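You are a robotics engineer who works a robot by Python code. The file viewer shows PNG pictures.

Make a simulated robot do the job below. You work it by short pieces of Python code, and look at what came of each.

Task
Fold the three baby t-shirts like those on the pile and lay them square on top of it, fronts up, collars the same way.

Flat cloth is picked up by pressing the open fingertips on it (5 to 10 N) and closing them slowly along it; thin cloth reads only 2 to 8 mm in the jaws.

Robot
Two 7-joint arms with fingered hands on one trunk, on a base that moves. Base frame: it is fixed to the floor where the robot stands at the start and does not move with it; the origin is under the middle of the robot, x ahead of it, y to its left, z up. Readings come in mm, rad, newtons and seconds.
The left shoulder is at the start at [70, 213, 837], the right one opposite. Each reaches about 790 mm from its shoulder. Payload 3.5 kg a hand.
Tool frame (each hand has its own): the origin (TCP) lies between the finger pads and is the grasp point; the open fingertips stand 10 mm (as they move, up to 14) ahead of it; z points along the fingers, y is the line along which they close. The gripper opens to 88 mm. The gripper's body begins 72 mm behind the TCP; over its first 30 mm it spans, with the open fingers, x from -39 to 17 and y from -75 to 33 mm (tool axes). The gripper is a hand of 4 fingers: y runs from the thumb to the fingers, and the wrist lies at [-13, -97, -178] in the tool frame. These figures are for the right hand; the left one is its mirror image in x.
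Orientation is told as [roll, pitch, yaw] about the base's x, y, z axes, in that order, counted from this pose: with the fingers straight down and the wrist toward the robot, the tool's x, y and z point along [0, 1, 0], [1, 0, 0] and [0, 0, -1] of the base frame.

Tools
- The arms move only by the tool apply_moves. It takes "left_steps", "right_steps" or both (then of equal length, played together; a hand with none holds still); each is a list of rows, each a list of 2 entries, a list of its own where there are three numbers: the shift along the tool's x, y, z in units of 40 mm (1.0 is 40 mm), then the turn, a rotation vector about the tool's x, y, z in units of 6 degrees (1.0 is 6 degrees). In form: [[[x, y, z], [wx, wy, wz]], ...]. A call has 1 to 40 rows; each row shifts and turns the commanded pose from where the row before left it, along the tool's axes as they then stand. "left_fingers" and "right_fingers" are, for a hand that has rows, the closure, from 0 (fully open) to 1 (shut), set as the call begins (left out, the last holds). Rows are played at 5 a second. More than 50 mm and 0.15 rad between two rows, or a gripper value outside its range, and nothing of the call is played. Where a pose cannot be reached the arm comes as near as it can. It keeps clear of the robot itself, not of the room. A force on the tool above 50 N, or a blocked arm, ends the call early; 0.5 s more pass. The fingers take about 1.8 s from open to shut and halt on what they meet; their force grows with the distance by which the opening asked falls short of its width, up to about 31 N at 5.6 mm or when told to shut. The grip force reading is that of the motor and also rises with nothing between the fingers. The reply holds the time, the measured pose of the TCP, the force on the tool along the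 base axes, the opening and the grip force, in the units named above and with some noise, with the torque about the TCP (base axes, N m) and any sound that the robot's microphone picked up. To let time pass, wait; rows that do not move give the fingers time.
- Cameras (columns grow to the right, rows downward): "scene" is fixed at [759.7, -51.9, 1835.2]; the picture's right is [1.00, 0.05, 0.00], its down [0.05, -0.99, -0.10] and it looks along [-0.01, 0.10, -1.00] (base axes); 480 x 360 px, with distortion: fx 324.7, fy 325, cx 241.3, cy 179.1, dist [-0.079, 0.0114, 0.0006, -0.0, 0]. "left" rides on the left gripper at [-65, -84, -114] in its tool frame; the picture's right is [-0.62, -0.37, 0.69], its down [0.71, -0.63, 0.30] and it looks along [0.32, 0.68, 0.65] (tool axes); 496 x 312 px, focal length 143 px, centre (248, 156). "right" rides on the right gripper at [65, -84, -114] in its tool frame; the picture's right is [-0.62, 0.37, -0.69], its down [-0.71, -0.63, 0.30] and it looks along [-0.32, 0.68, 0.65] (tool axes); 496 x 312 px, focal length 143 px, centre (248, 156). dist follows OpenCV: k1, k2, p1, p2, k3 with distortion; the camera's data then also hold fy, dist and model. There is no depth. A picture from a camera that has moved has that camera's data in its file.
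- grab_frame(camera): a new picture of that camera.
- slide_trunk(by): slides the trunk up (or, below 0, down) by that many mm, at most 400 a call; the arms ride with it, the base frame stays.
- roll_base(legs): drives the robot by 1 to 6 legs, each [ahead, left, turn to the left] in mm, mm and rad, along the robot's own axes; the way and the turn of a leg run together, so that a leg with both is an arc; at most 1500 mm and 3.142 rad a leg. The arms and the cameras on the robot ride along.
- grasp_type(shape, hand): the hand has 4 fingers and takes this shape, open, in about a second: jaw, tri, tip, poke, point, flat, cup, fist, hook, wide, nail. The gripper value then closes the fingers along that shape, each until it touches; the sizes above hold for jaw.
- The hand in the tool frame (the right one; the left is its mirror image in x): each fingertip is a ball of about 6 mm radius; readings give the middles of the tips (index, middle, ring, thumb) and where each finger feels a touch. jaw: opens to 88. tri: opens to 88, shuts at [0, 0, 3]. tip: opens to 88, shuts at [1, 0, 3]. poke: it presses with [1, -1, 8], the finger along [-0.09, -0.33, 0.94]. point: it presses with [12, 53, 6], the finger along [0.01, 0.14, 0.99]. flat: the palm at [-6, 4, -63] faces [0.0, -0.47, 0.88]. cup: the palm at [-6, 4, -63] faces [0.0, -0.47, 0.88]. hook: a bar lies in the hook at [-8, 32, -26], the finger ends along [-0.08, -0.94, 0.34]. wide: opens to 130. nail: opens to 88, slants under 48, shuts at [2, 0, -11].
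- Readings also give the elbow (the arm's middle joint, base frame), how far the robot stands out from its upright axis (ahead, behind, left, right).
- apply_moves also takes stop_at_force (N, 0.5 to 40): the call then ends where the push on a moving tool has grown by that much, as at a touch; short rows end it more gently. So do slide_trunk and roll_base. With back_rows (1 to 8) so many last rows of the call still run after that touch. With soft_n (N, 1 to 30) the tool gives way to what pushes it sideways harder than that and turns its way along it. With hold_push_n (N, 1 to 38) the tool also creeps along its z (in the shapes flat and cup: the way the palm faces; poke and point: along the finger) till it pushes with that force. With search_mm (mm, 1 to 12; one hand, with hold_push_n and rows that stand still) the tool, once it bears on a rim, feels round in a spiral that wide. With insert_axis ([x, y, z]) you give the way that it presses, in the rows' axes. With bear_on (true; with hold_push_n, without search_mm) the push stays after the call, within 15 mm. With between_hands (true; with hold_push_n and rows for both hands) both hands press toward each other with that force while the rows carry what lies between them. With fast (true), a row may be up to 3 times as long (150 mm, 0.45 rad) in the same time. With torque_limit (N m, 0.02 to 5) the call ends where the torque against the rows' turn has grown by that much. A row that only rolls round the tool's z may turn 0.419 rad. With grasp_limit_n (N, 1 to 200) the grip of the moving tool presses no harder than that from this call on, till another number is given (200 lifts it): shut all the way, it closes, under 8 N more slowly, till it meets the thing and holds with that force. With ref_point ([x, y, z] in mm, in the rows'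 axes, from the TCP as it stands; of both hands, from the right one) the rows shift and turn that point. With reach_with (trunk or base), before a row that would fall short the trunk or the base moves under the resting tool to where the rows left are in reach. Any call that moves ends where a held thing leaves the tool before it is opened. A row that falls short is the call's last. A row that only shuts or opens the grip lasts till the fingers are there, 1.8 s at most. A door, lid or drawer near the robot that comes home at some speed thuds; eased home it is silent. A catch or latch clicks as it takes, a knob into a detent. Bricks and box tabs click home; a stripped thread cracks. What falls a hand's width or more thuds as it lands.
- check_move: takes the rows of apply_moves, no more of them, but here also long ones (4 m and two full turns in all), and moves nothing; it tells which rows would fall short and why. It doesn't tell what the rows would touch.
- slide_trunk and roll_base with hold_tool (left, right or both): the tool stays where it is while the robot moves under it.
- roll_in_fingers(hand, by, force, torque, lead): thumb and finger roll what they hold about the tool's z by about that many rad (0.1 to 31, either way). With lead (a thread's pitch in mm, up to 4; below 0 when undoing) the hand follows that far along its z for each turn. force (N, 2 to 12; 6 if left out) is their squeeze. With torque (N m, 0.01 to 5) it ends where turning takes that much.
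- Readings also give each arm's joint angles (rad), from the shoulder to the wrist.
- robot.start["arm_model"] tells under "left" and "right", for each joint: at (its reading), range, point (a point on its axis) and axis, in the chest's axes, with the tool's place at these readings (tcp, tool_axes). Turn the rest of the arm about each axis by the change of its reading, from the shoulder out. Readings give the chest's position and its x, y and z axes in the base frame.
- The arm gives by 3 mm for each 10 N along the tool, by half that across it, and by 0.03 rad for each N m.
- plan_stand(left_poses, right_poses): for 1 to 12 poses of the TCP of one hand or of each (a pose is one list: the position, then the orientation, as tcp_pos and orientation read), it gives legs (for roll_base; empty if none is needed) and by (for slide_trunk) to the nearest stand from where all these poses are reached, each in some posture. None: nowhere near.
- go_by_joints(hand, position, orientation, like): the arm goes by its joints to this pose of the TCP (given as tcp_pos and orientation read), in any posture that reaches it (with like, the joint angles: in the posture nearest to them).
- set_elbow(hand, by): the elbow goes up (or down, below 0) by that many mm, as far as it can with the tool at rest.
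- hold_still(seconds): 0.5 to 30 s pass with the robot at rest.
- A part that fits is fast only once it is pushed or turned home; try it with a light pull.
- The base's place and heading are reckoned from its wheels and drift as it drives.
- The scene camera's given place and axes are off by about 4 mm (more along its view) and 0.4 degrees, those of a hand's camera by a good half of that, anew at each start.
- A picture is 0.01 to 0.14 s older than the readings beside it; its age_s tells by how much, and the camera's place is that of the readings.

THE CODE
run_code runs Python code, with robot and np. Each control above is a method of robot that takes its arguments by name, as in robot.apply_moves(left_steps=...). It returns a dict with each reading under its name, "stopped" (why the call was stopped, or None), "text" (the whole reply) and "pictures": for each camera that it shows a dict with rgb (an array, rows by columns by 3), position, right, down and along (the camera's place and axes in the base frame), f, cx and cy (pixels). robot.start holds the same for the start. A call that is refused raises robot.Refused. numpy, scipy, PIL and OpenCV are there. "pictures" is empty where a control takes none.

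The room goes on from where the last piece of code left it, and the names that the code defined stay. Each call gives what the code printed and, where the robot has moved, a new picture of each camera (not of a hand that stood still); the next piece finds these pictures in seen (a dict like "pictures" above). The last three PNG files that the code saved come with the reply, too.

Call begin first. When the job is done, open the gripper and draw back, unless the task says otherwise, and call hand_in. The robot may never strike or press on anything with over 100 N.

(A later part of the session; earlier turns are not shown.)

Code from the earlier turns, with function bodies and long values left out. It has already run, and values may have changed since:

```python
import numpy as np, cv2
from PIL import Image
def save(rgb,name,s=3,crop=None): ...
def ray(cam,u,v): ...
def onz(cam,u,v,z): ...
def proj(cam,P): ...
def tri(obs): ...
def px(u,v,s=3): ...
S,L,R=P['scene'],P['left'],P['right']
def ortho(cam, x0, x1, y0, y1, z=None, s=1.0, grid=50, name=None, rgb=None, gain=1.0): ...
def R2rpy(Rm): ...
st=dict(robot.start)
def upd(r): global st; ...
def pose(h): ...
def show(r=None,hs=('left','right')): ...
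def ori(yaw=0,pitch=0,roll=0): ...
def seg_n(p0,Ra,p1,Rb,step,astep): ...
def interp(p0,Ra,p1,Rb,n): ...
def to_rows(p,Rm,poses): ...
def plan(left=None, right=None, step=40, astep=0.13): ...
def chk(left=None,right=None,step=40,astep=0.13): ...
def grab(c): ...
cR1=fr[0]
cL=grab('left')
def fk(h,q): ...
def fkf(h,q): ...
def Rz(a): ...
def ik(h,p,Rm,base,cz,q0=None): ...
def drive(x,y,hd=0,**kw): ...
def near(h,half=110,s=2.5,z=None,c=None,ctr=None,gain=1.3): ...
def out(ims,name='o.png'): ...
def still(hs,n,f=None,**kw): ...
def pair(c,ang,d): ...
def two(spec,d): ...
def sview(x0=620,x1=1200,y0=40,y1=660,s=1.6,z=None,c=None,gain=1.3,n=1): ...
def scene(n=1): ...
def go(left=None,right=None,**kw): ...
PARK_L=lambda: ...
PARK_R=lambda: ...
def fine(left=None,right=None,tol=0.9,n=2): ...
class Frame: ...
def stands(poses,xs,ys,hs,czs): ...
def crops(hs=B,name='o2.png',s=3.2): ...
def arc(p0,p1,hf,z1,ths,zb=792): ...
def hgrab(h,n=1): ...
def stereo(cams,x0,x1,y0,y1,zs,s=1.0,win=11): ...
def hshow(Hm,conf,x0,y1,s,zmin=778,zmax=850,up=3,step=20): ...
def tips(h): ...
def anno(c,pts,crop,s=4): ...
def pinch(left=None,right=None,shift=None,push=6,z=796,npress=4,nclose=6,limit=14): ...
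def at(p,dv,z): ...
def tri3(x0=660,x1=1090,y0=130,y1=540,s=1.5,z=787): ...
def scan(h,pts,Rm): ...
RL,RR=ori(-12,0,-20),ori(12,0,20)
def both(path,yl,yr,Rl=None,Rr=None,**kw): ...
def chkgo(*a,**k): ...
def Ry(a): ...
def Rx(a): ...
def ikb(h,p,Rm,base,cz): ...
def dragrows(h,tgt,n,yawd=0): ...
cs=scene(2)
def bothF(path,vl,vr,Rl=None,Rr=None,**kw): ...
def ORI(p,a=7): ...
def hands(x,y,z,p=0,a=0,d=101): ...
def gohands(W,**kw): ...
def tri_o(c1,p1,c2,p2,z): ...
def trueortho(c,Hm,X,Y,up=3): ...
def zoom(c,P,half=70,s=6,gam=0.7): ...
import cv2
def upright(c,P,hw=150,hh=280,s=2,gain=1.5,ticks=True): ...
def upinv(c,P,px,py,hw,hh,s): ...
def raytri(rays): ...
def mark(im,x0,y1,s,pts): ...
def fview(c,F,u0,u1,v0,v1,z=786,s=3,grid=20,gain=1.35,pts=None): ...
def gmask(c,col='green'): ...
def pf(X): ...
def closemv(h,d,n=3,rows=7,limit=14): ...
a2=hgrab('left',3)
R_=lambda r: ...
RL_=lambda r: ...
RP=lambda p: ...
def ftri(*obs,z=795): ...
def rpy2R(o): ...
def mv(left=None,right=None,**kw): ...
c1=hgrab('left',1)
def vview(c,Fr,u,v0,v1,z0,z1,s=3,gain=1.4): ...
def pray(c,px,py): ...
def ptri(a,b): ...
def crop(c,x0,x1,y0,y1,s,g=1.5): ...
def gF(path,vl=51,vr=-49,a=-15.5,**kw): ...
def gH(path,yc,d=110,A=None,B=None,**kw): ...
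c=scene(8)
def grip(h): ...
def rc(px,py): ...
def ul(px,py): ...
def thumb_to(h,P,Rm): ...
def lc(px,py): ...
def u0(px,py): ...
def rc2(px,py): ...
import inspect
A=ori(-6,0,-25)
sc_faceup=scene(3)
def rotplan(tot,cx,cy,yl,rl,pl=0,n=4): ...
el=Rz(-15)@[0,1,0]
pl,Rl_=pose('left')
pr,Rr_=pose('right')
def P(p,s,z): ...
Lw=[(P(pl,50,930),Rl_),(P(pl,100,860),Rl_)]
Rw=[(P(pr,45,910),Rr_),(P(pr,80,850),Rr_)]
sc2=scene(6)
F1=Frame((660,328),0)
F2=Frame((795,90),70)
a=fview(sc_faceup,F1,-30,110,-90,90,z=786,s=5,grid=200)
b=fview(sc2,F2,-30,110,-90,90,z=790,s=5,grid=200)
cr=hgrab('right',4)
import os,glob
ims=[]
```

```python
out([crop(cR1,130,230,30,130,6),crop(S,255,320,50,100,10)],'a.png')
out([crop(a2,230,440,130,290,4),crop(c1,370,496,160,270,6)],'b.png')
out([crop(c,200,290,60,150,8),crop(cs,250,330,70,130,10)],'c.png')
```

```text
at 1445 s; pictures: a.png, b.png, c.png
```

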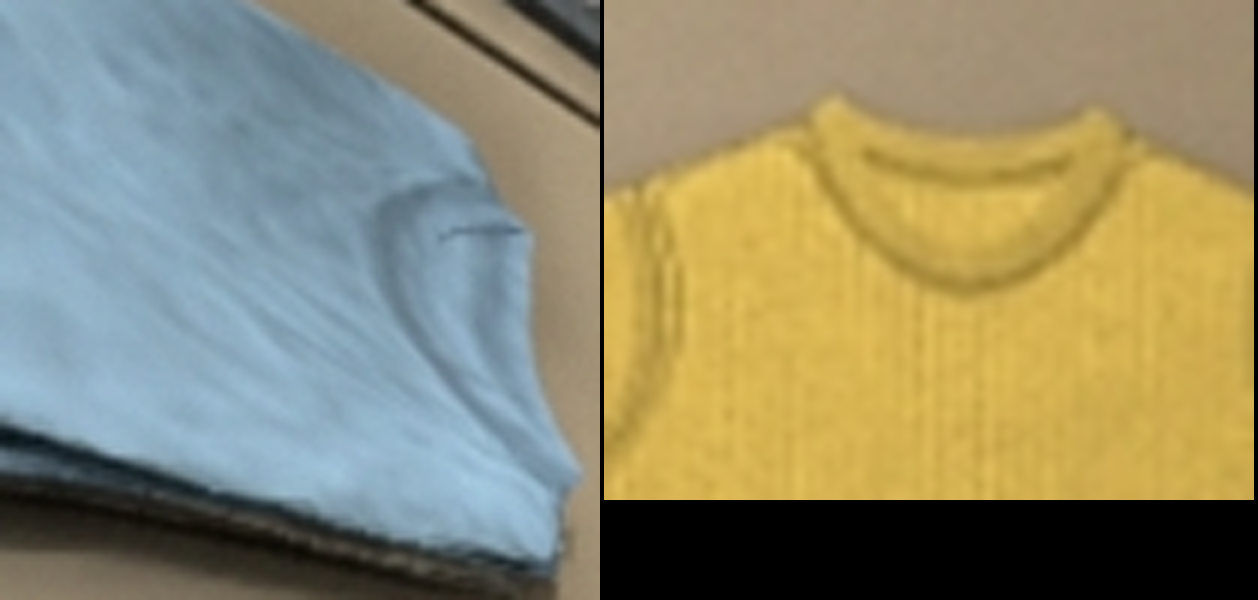

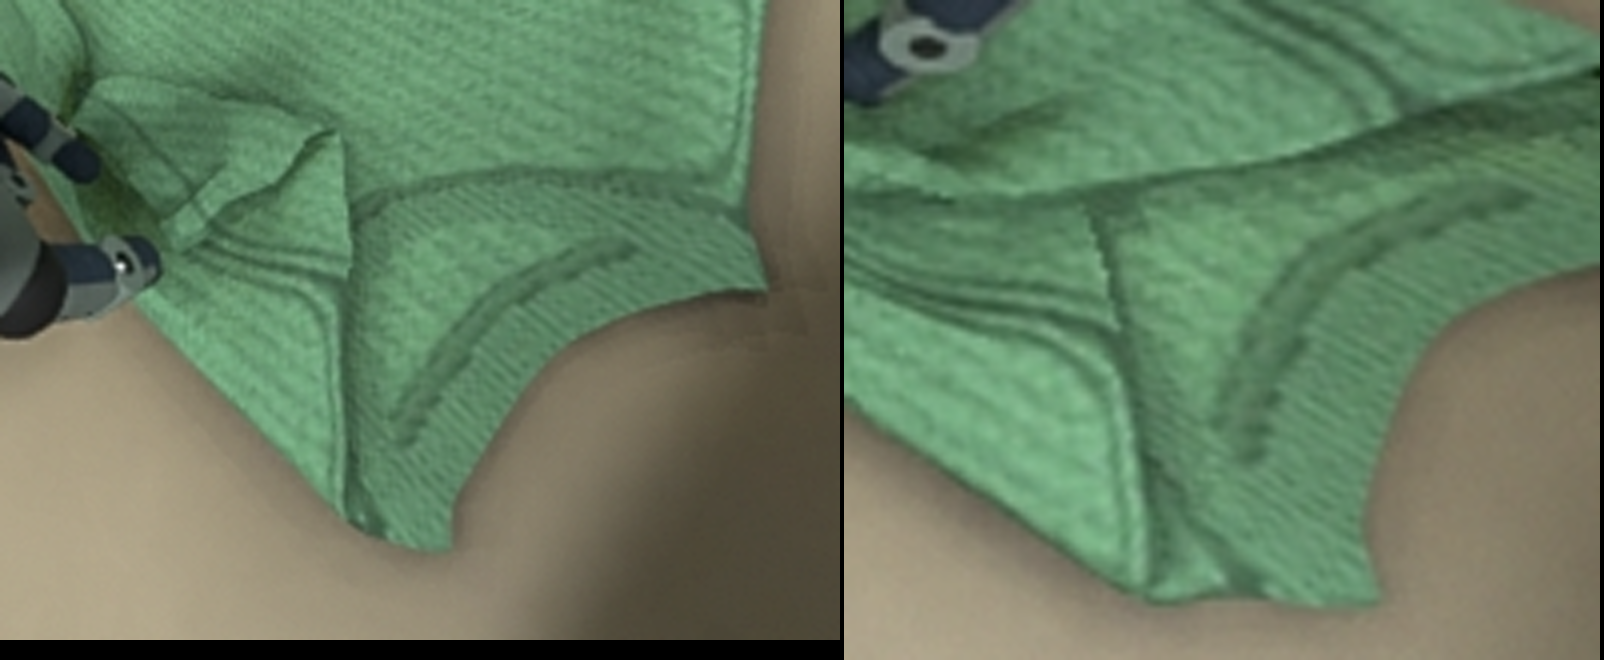

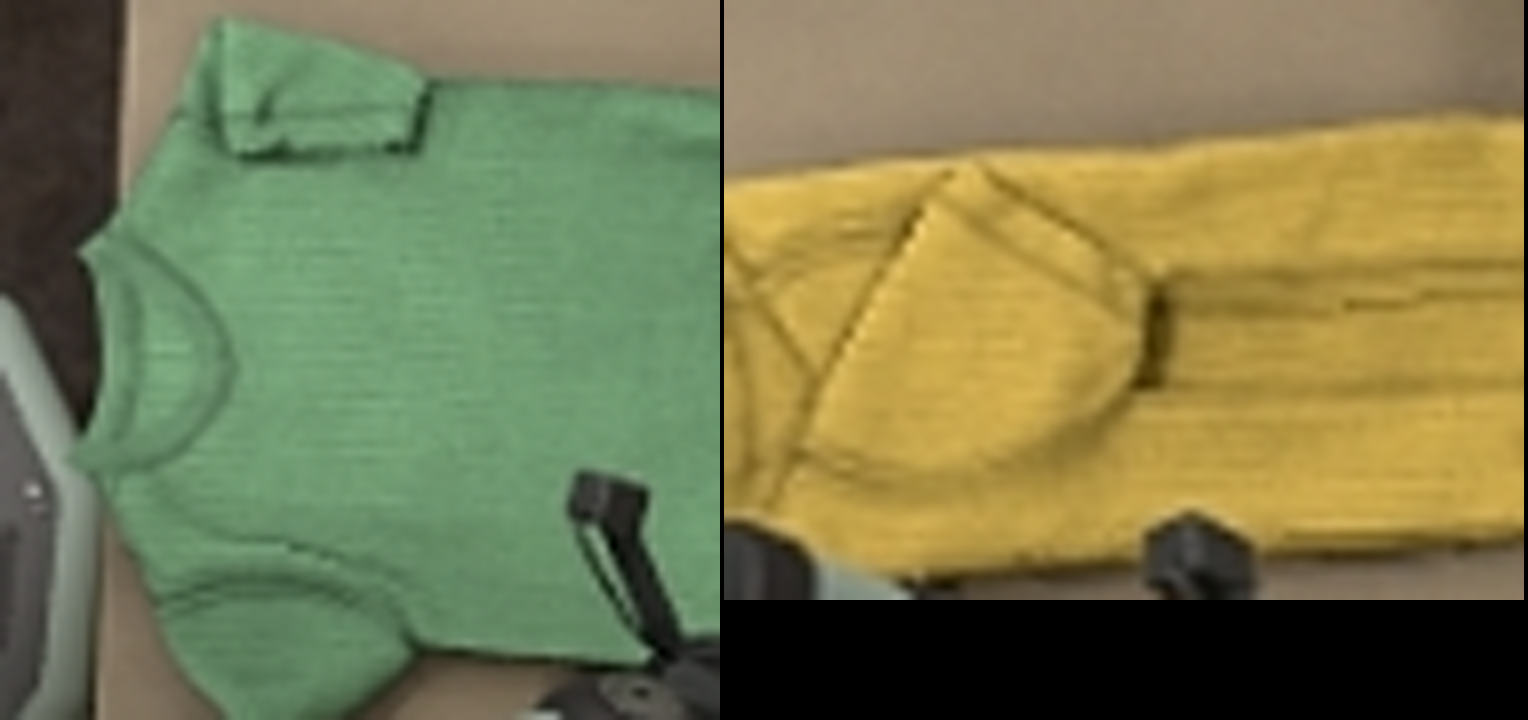

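```python
out([crop(cs,225,285,60,115,14),crop(sc_faceup,200,260,75,130,14)],'a.png')
out([crop(cR1,165,220,45,115,14),crop(cL,280,365,100,185,11)],'b.png')
```

```text
at 1445 s; pictures: a.png, b.png
```

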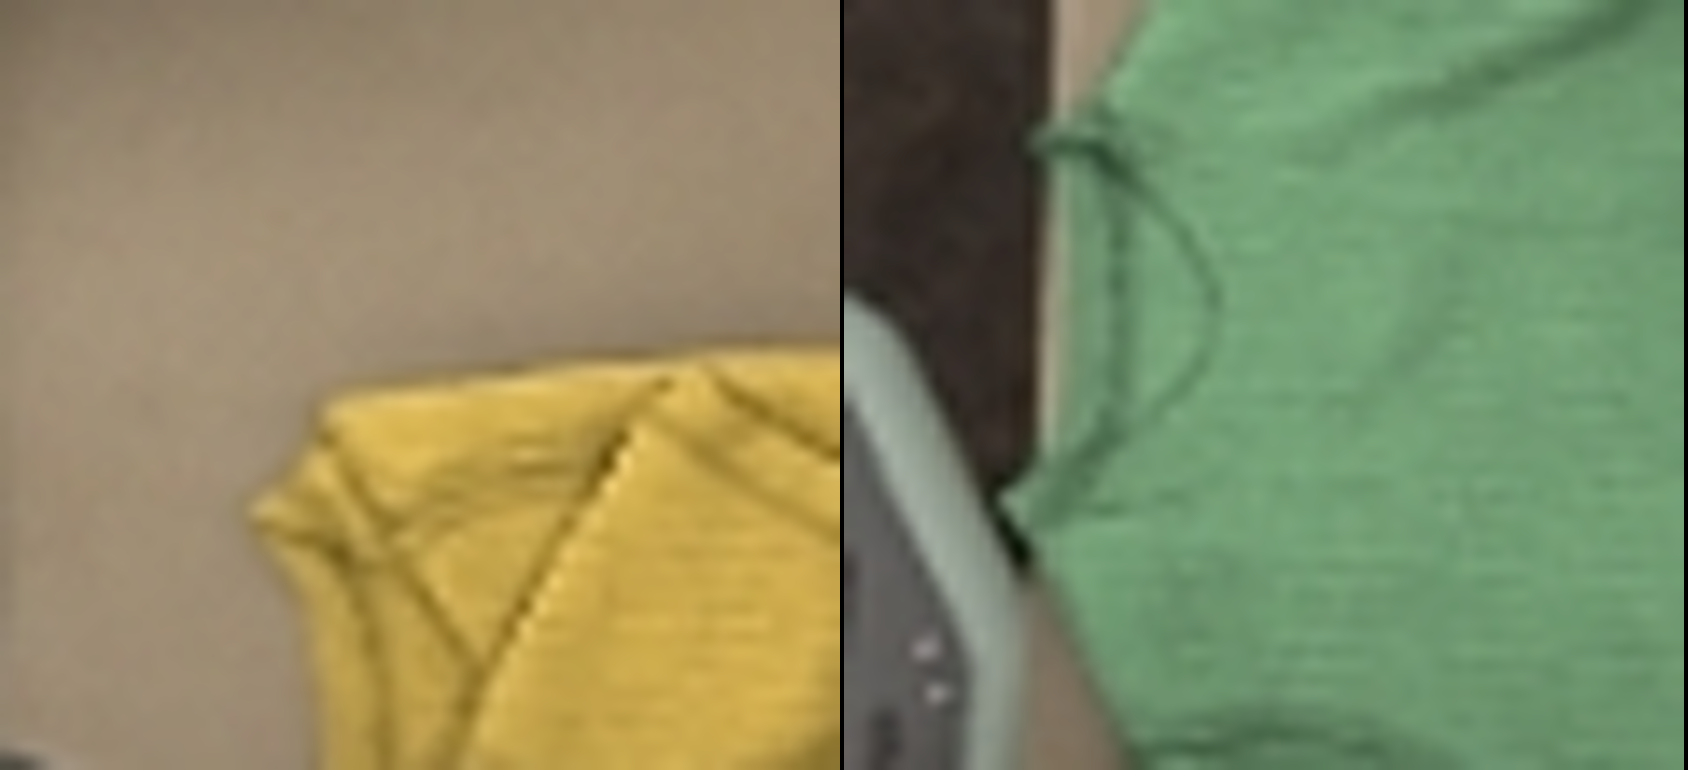

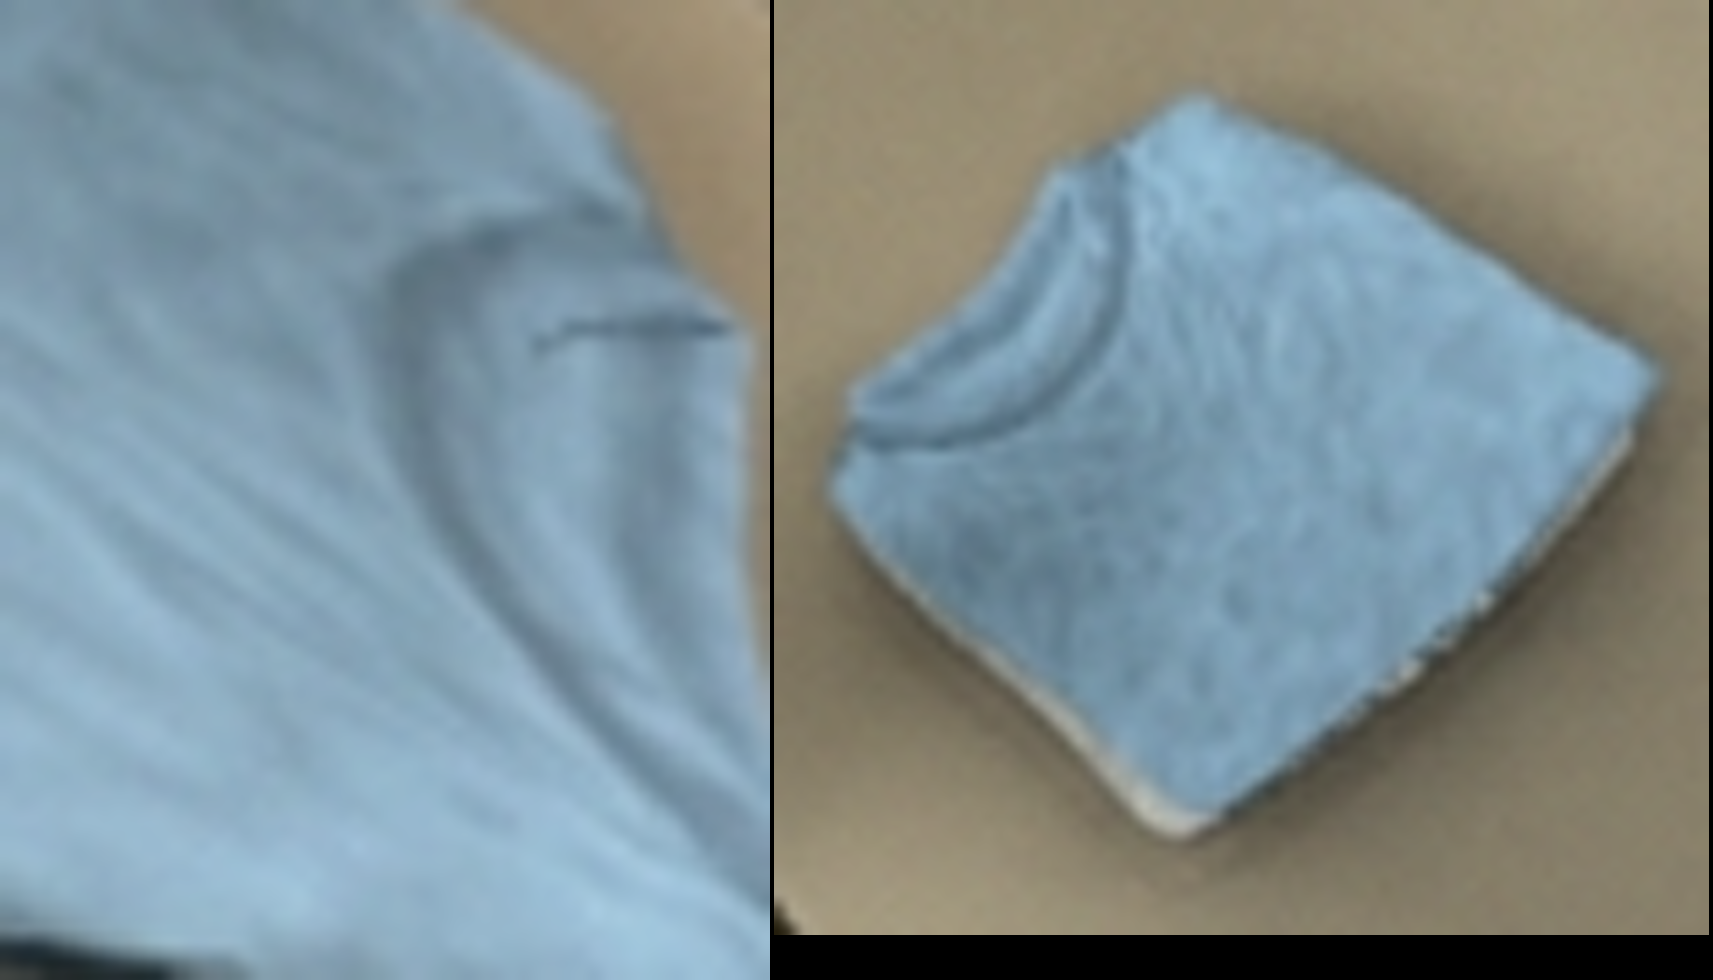

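```python
r=upd(robot.slide_trunk(by=100)); upd(robot.roll_base(legs=[[0,-40,0]])); r=upd(robot.slide_trunk(by=100)); show()
print(grip('left'),grip('right'))
drive(345,322,0.5); show()
bx,by,bh=st['robot x, y, heading']
Lw,Rw=rotplan(-90,835,350,15,5,0)
off=np.array([bx-345.8,by-321.7,0])
Lw=[(p+off,R_) for p,R_ in Lw[:-1][::-1]]+[(np.array([785,430,1205.])+off,A)]
Rw=[(p+off,R_) for p,R_ in Rw[:-1][::-1]]+[(np.array([785,214,1178.])+off,ori(90,0,8))]
print(chk(left=Lw,right=Rw)['text'][:200])
go(left=Lw,right=Rw,step=22)
print(grip('left'),grip('right'))
cl=hgrab('left',2); cr=hgrab('right',2)
out([cv2.resize(cl['rgb'],None,fx=2,fy=2,interpolation=cv2.INTER_CUBIC),cv2.resize(cr['rgb'],None,fx=2,fy=2,interpolation=cv2.INTER_CUBIC)],'b.png')
```

```text
t 1450.4 stopped None base [376.6, 285.4, -0.261] chestz 1245.5
  left [955.4, 149.2, 1204.0] [  5.2   0.2 -91. ] F [-0.2, 0.3, 0.8] w 0.0 g 11.8
  right [753.2, 207.8, 1177.6] [  8.1  -0.1 -13.3] F [-0.7, 0.4, -1.3] w 0.4 g 11.7
('left', [-1.1, 2.7, 2.7], [-1.2, -8.7, 3.2], 'gap', 11.4, 'dx', 0.1, 'g', 11.8) ('right', [0.3, 3.9, 3.7], [-2.4, -5.8, 2.5], 'gap', 10.1, 'dx', 2.7, 'g', 11.7)
base [343.7, 320.1, 0.008] None
t 1452.9 stopped None base [343.7, 320.1, 0.008] chestz 1245.9
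  left [938.8, 344.0, 1205.1] [  5.2   0.2 -75.6] F [0.2, -0.8, 0.3] w 0.0 g 11.9
  right [728.9, 346.2, 1178.5] [ 8.1 -0.1  2.1] F [-0.1, 0.2, -0.1] w 0.4 g 11.6
every row is in reach
left fingertips at the last pose, as now bent (base frame): [[786.0, 426.0, 1203.0], [784.0, 455.0, 1247.0], [784.0, 471.0, 1246.0], [774.0, 427.0, 1203.0]]
right fingertips at t
t 1456.8 stopped None base [343.8, 320.0, 0.008] chestz 1244.6
  left [782.0, 427.9, 1204.6] [-25.   -0.1  -6.2] F [0.2, -0.3, -0.7] w 0.0 g 11.9
  right [782.2, 212.3, 1179.1] [ 8.   0.2 90.1] F [0.2, 0.8, -1.0] w 0.4 g 12.3
  real s 21
('left', [-1.1, 2.7, 2.7], [0.8, -8.9, 3.6], 'gap', 11.8, 'dx', -1.9, 'g', 11.9) ('right', [2.1, 2.5, 2.6], [-4.0, -4.7, 3.7], 'gap', 9.5, 'dx', 6.1, 'g', 12.3)
at 1457 s; pictures: scene, right, left, b.png
```

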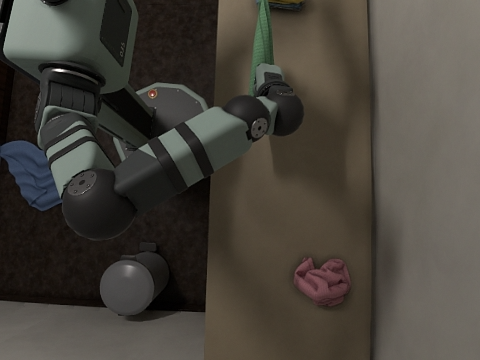

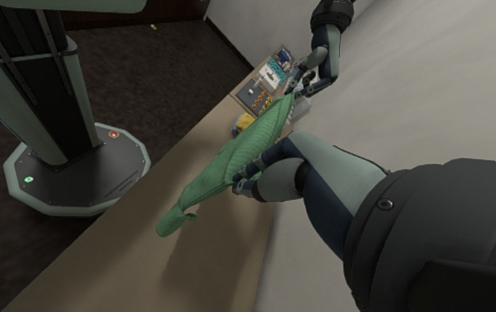

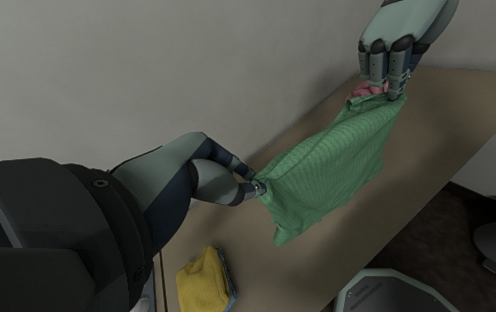

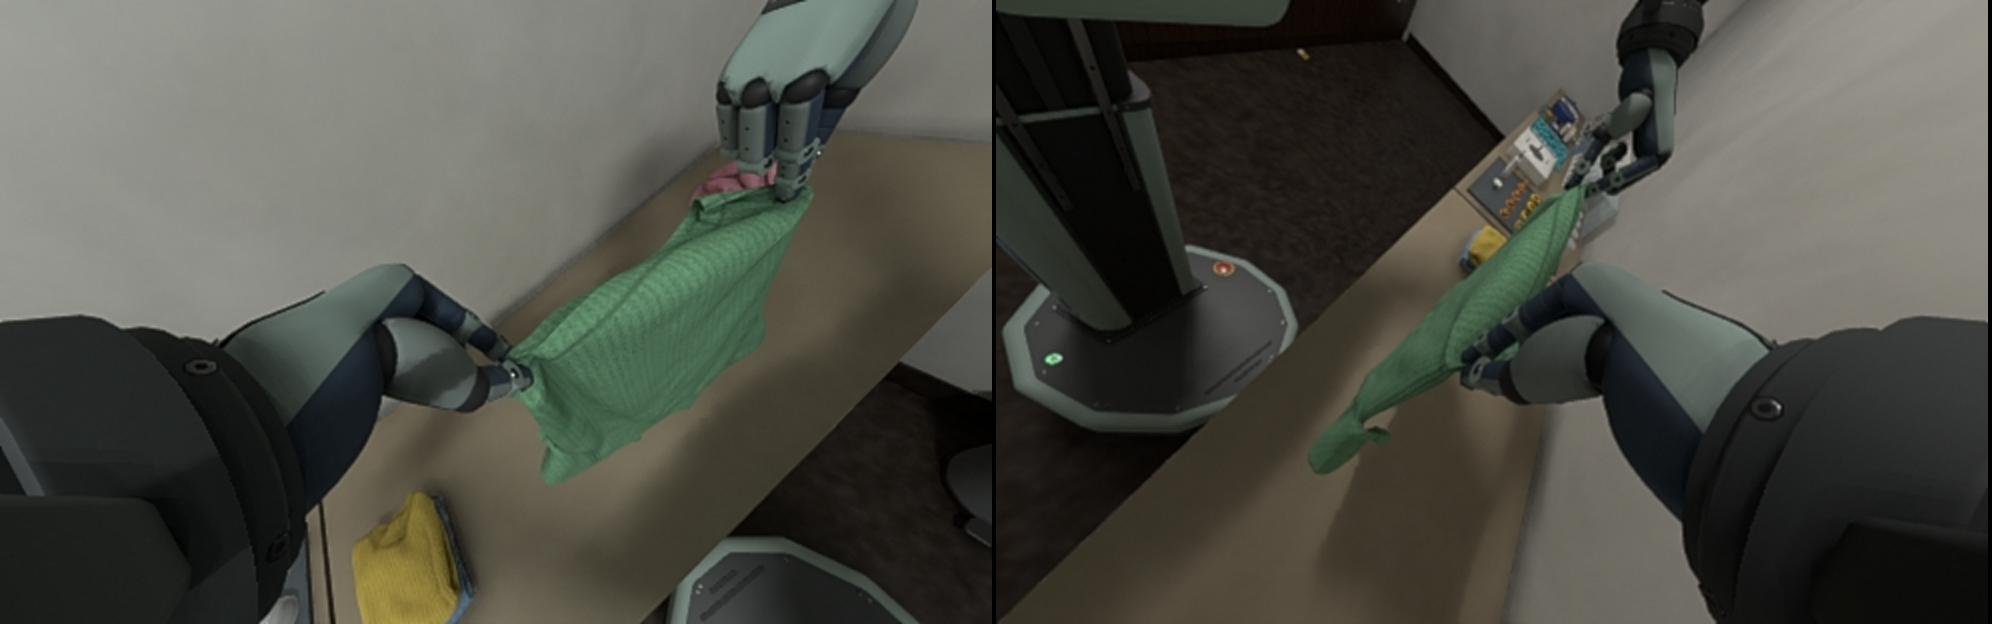

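```python
drive(180,325,0.5)
r=upd(robot.slide_trunk(by=-200))
print(grip('left'),grip('right'))
Lp=[(630,960),(700,880),(790,828)]
Rp=[(628,930),(675,862),(760,822)]
Lw=[(np.array([x,432,z]),A) for x,z in Lp]; Rw=[(np.array([x,215,z]),ori(90,0,8)) for (x,z) in Rp]
go(left=Lw,right=Rw,step=20,quiet=True)
print(grip('left'),grip('right'))
drive(345,325,0.86); show()
print(grip('left'),grip('right'))
sc3=scene(3)
out([sview(600,1100,60,580,2.5,785,c=sc3)],'a.png')
```

```text
base [183.5, 325.1, 0.009] None
('left', [-1.1, 2.7, 2.7], [0.8, -8.9, 3.6], 'gap', 11.8, 'dx', -1.9, 'g', 12.5) ('right', [2.1, 2.5, 2.6], [-4.0, -4.7, 3.7], 'gap', 9.5, 'dx', 6.1, 'g', 11.5)
('left', [-1.1, 2.7, 2.7], [0.8, -8.9, 3.6], 'gap', 11.8, 'dx', -1.9, 'g', 12.2) ('right', [2.1, 2.5, 2.6], [-4.0, -4.7, 3.7], 'gap', 9.5, 'dx', 6.1, 'g', 12.2)
base [344.1, 325.9, 0.007] None
t 1470.3 stopped None base [344.1, 325.9, 0.007] chestz 1044.3
  left [955.6, 431.0, 827.5] [-24.9  -0.5  -5.6] F [0.1, 0.8, -0.7] w 0.0 g 12.1
  right [924.1, 215.0, 822.0] [ 7.9  0.2 90.2] F [-0.4, 0.1, 0.6] w 0.4 g 12.3
('left', [-1.1, 2.7, 2.7], [0.8, -8.9, 3.6], 'gap', 11.8, 'dx', -1.9, 'g', 12.1) ('right', [2.1, 2.5, 2.6], [-4.0, -4.7, 3.7], 'gap', 9.5, 'dx', 6.1, 'g', 12.3)
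at 1470 s; pictures: scene, right, left, a.png
```

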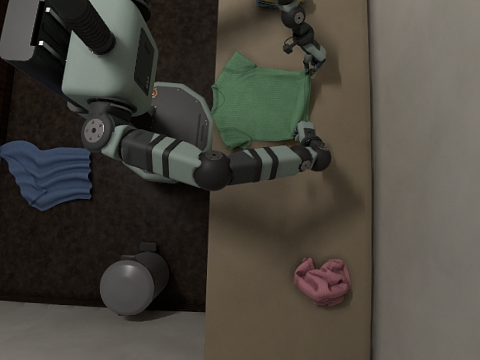

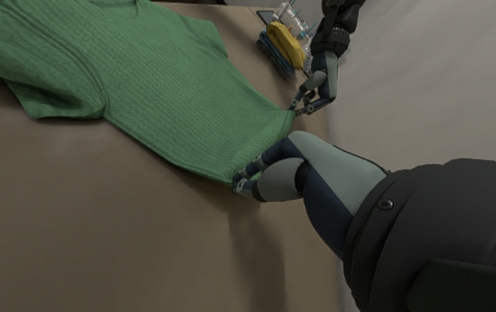

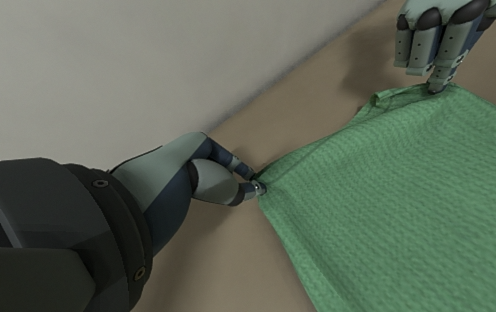

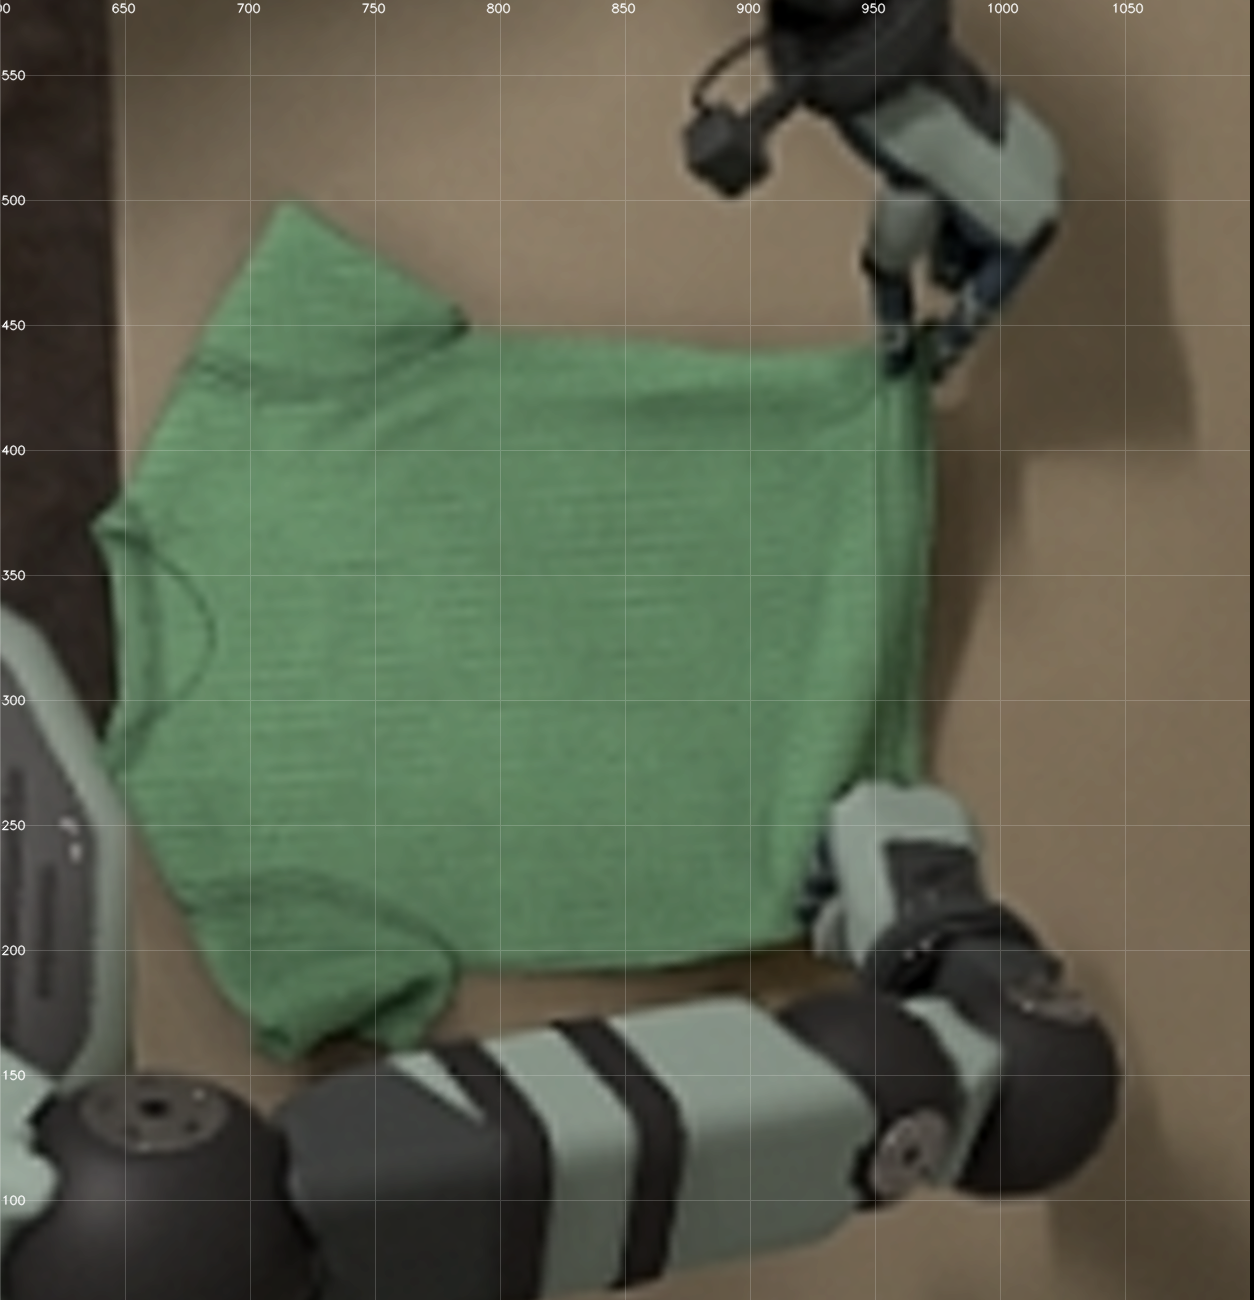

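```python
go(left=[(np.array([996,434,822]),A),(np.array([1000,436,800]),A)],right=[(np.array([968,212,822]),ori(90,0,8)),(np.array([968,208,801]),ori(90,0,8))],step=14,quiet=True)
show()
still(('left','right'),5,f=0.62)
go(left=[(np.array([1002,446,830]),A),(np.array([990,480,900]),A)],right=[(np.array([968,204,830]),ori(90,0,8)),(np.array([960,170,900]),ori(80,0,8))],step=16,quiet=True)
go(left=[(np.array([850,470,900]),RL)],right=[(np.array([850,60,930]),ori(30,0,20))],step=30,quiet=True)
go(left=[(np.array([745,400,860]),ori(-10,0,-20))],step=30,quiet=True)
show()
sc3=scene(3)
out([sview(600,1100,60,580,2.5,785,c=sc3)],'a.png')
cl=hgrab('left',4)
out([cv2.resize(cl['rgb'],None,fx=4,fy=4,interpolation=cv2.INTER_CUBIC)],'b.png')
```

```text
t 1472.2 stopped None base [344.2, 325.9, 0.007] chestz 1044.4
  left [1001.6, 437.1, 798.9] [-25.2   0.1  -6. ] F [-0.4, -0.1, 0.4] w 0.0 g 11.3
  right [970.4, 209.7, 799.5] [ 7.9  0.2 90.2] F [-0.9, 0.4, -0.6] w 0.4 g 11.8
t 1481.2 stopped None base [344.2, 325.9, 0.007] chestz 1044.6
  left [743.9, 400.2, 861.7] [-20.1   0.1 -10.4] F [0.6, 0.2, 0.2] w 33.7 g 0.1
  right [851.1, 60.0, 930.4] [20.1 -0.2 29.8] F [0.2, -0.1, -0.5] w 33.0 g 0.0
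at 1481 s; pictures: scene, right, left, a.png, b.png
```

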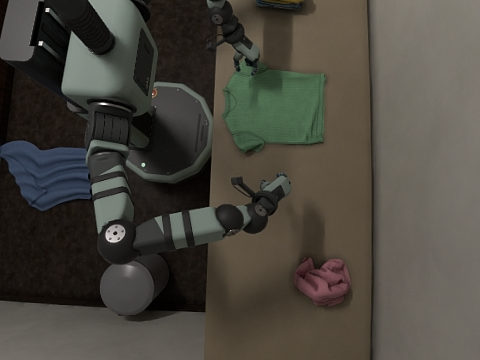

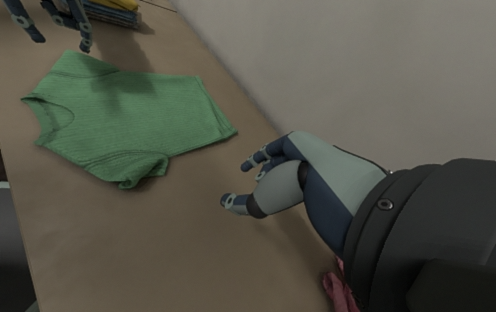

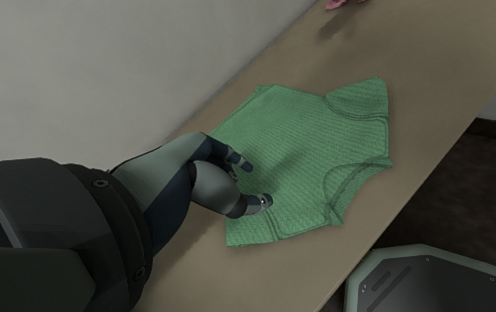

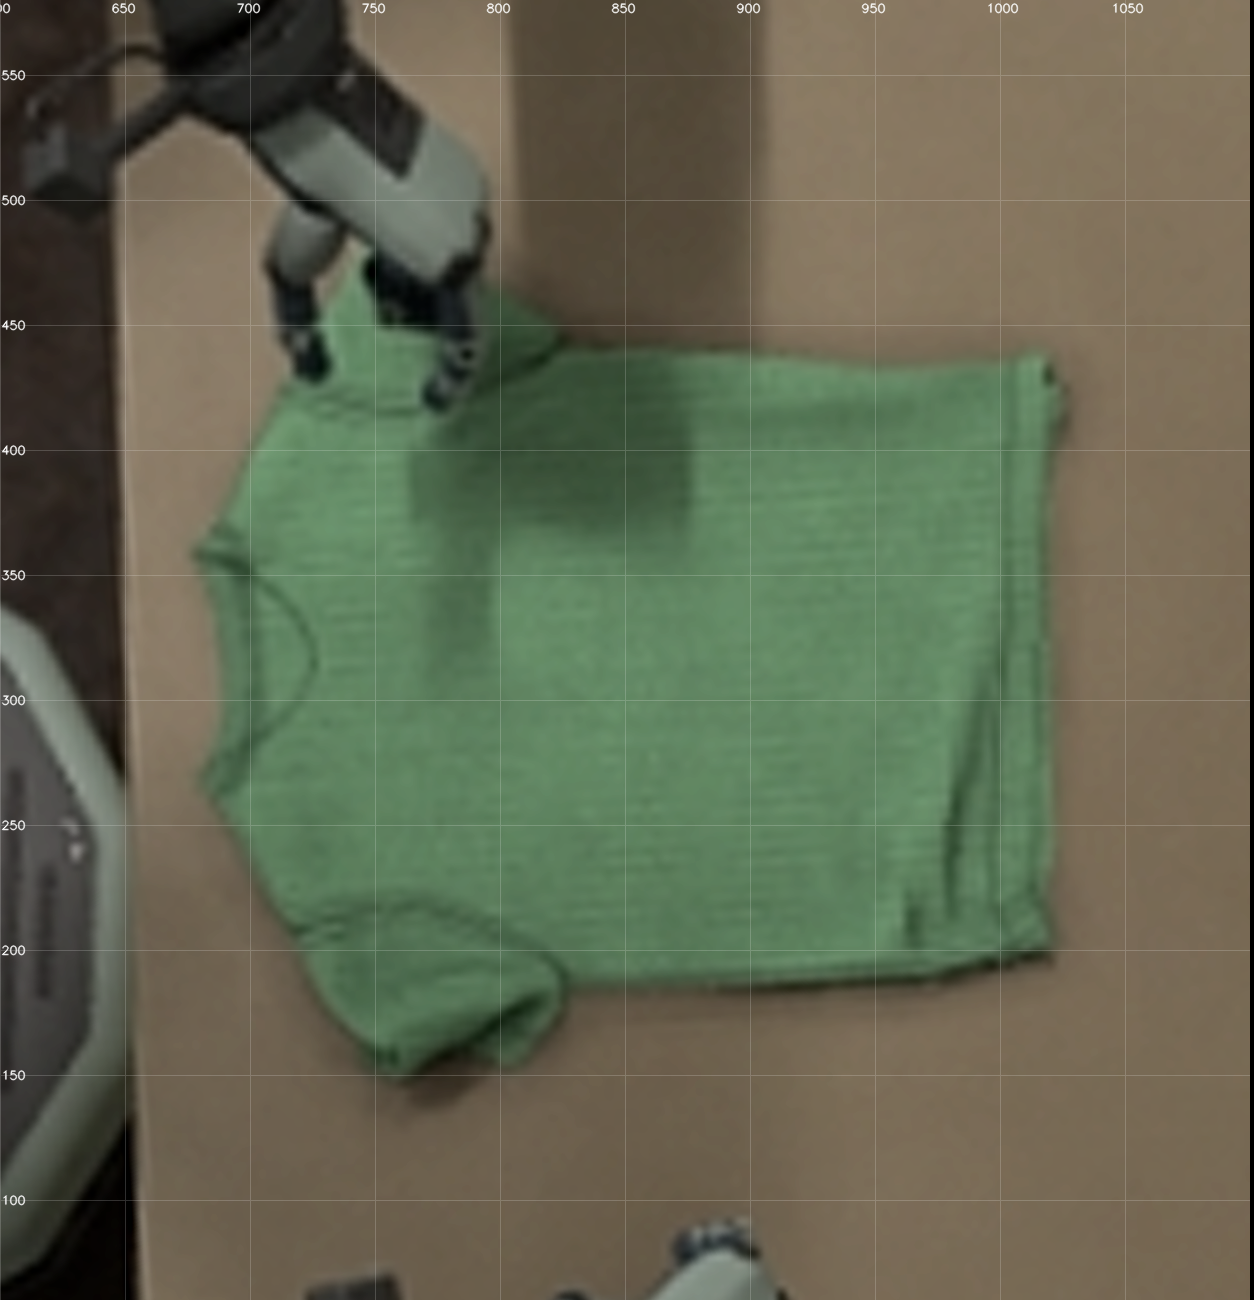

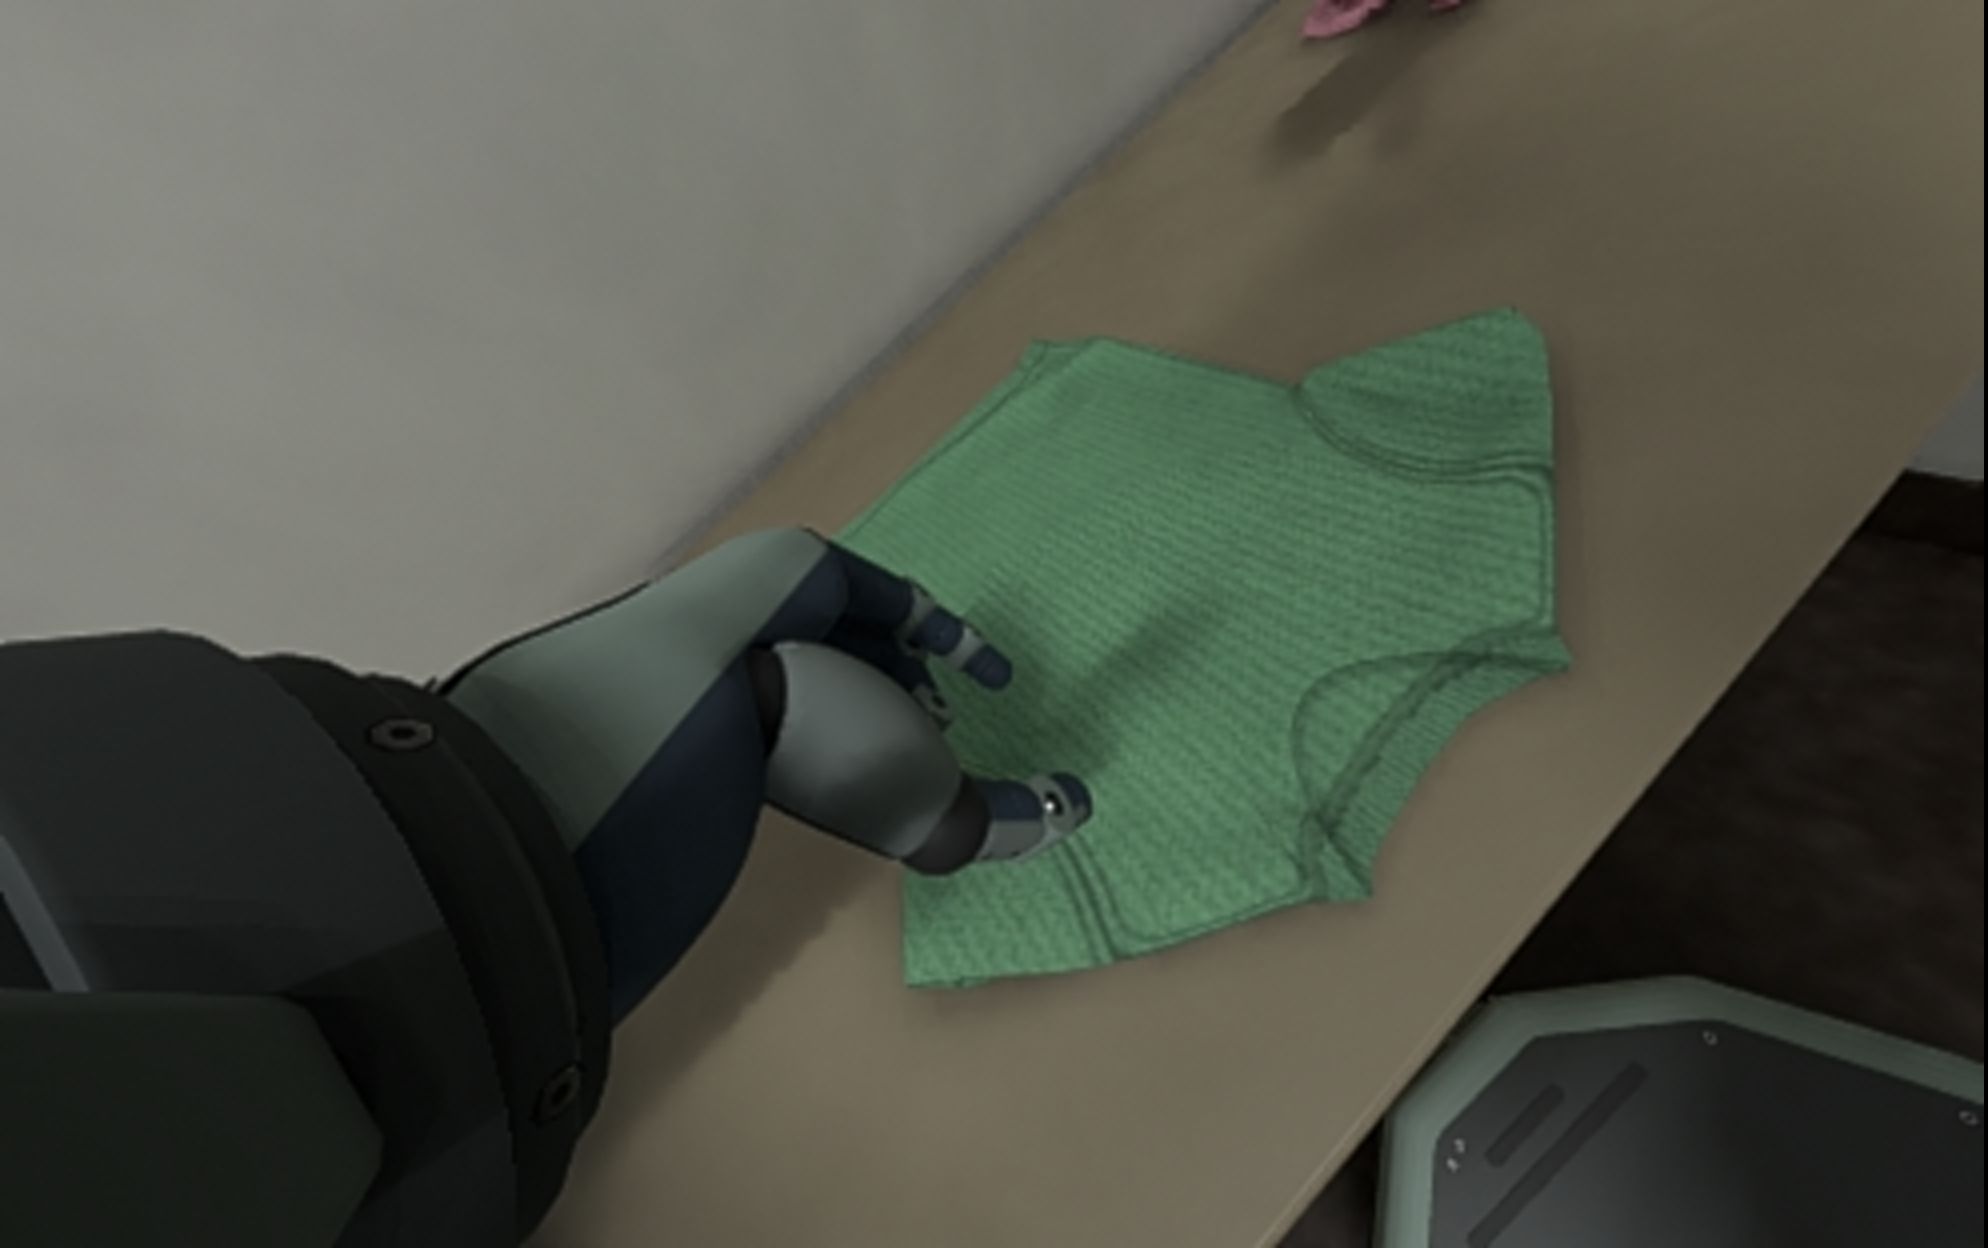

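```python
cr=hgrab('right',4)
go(left=[(np.array([800,300,850]),ori(-20,0,-10))],step=30,quiet=True)
cl=hgrab('left',4)
out([crop(cr,0,110,70,170,9)],'a.png')
out([cv2.resize(cl['rgb'],None,fx=4,fy=4,interpolation=cv2.INTER_CUBIC)],'b.png')
print(cl['position'])
```

```text
[709.  286.6 971.5]
at 1483 s; pictures: scene, left, a.png, b.png
```

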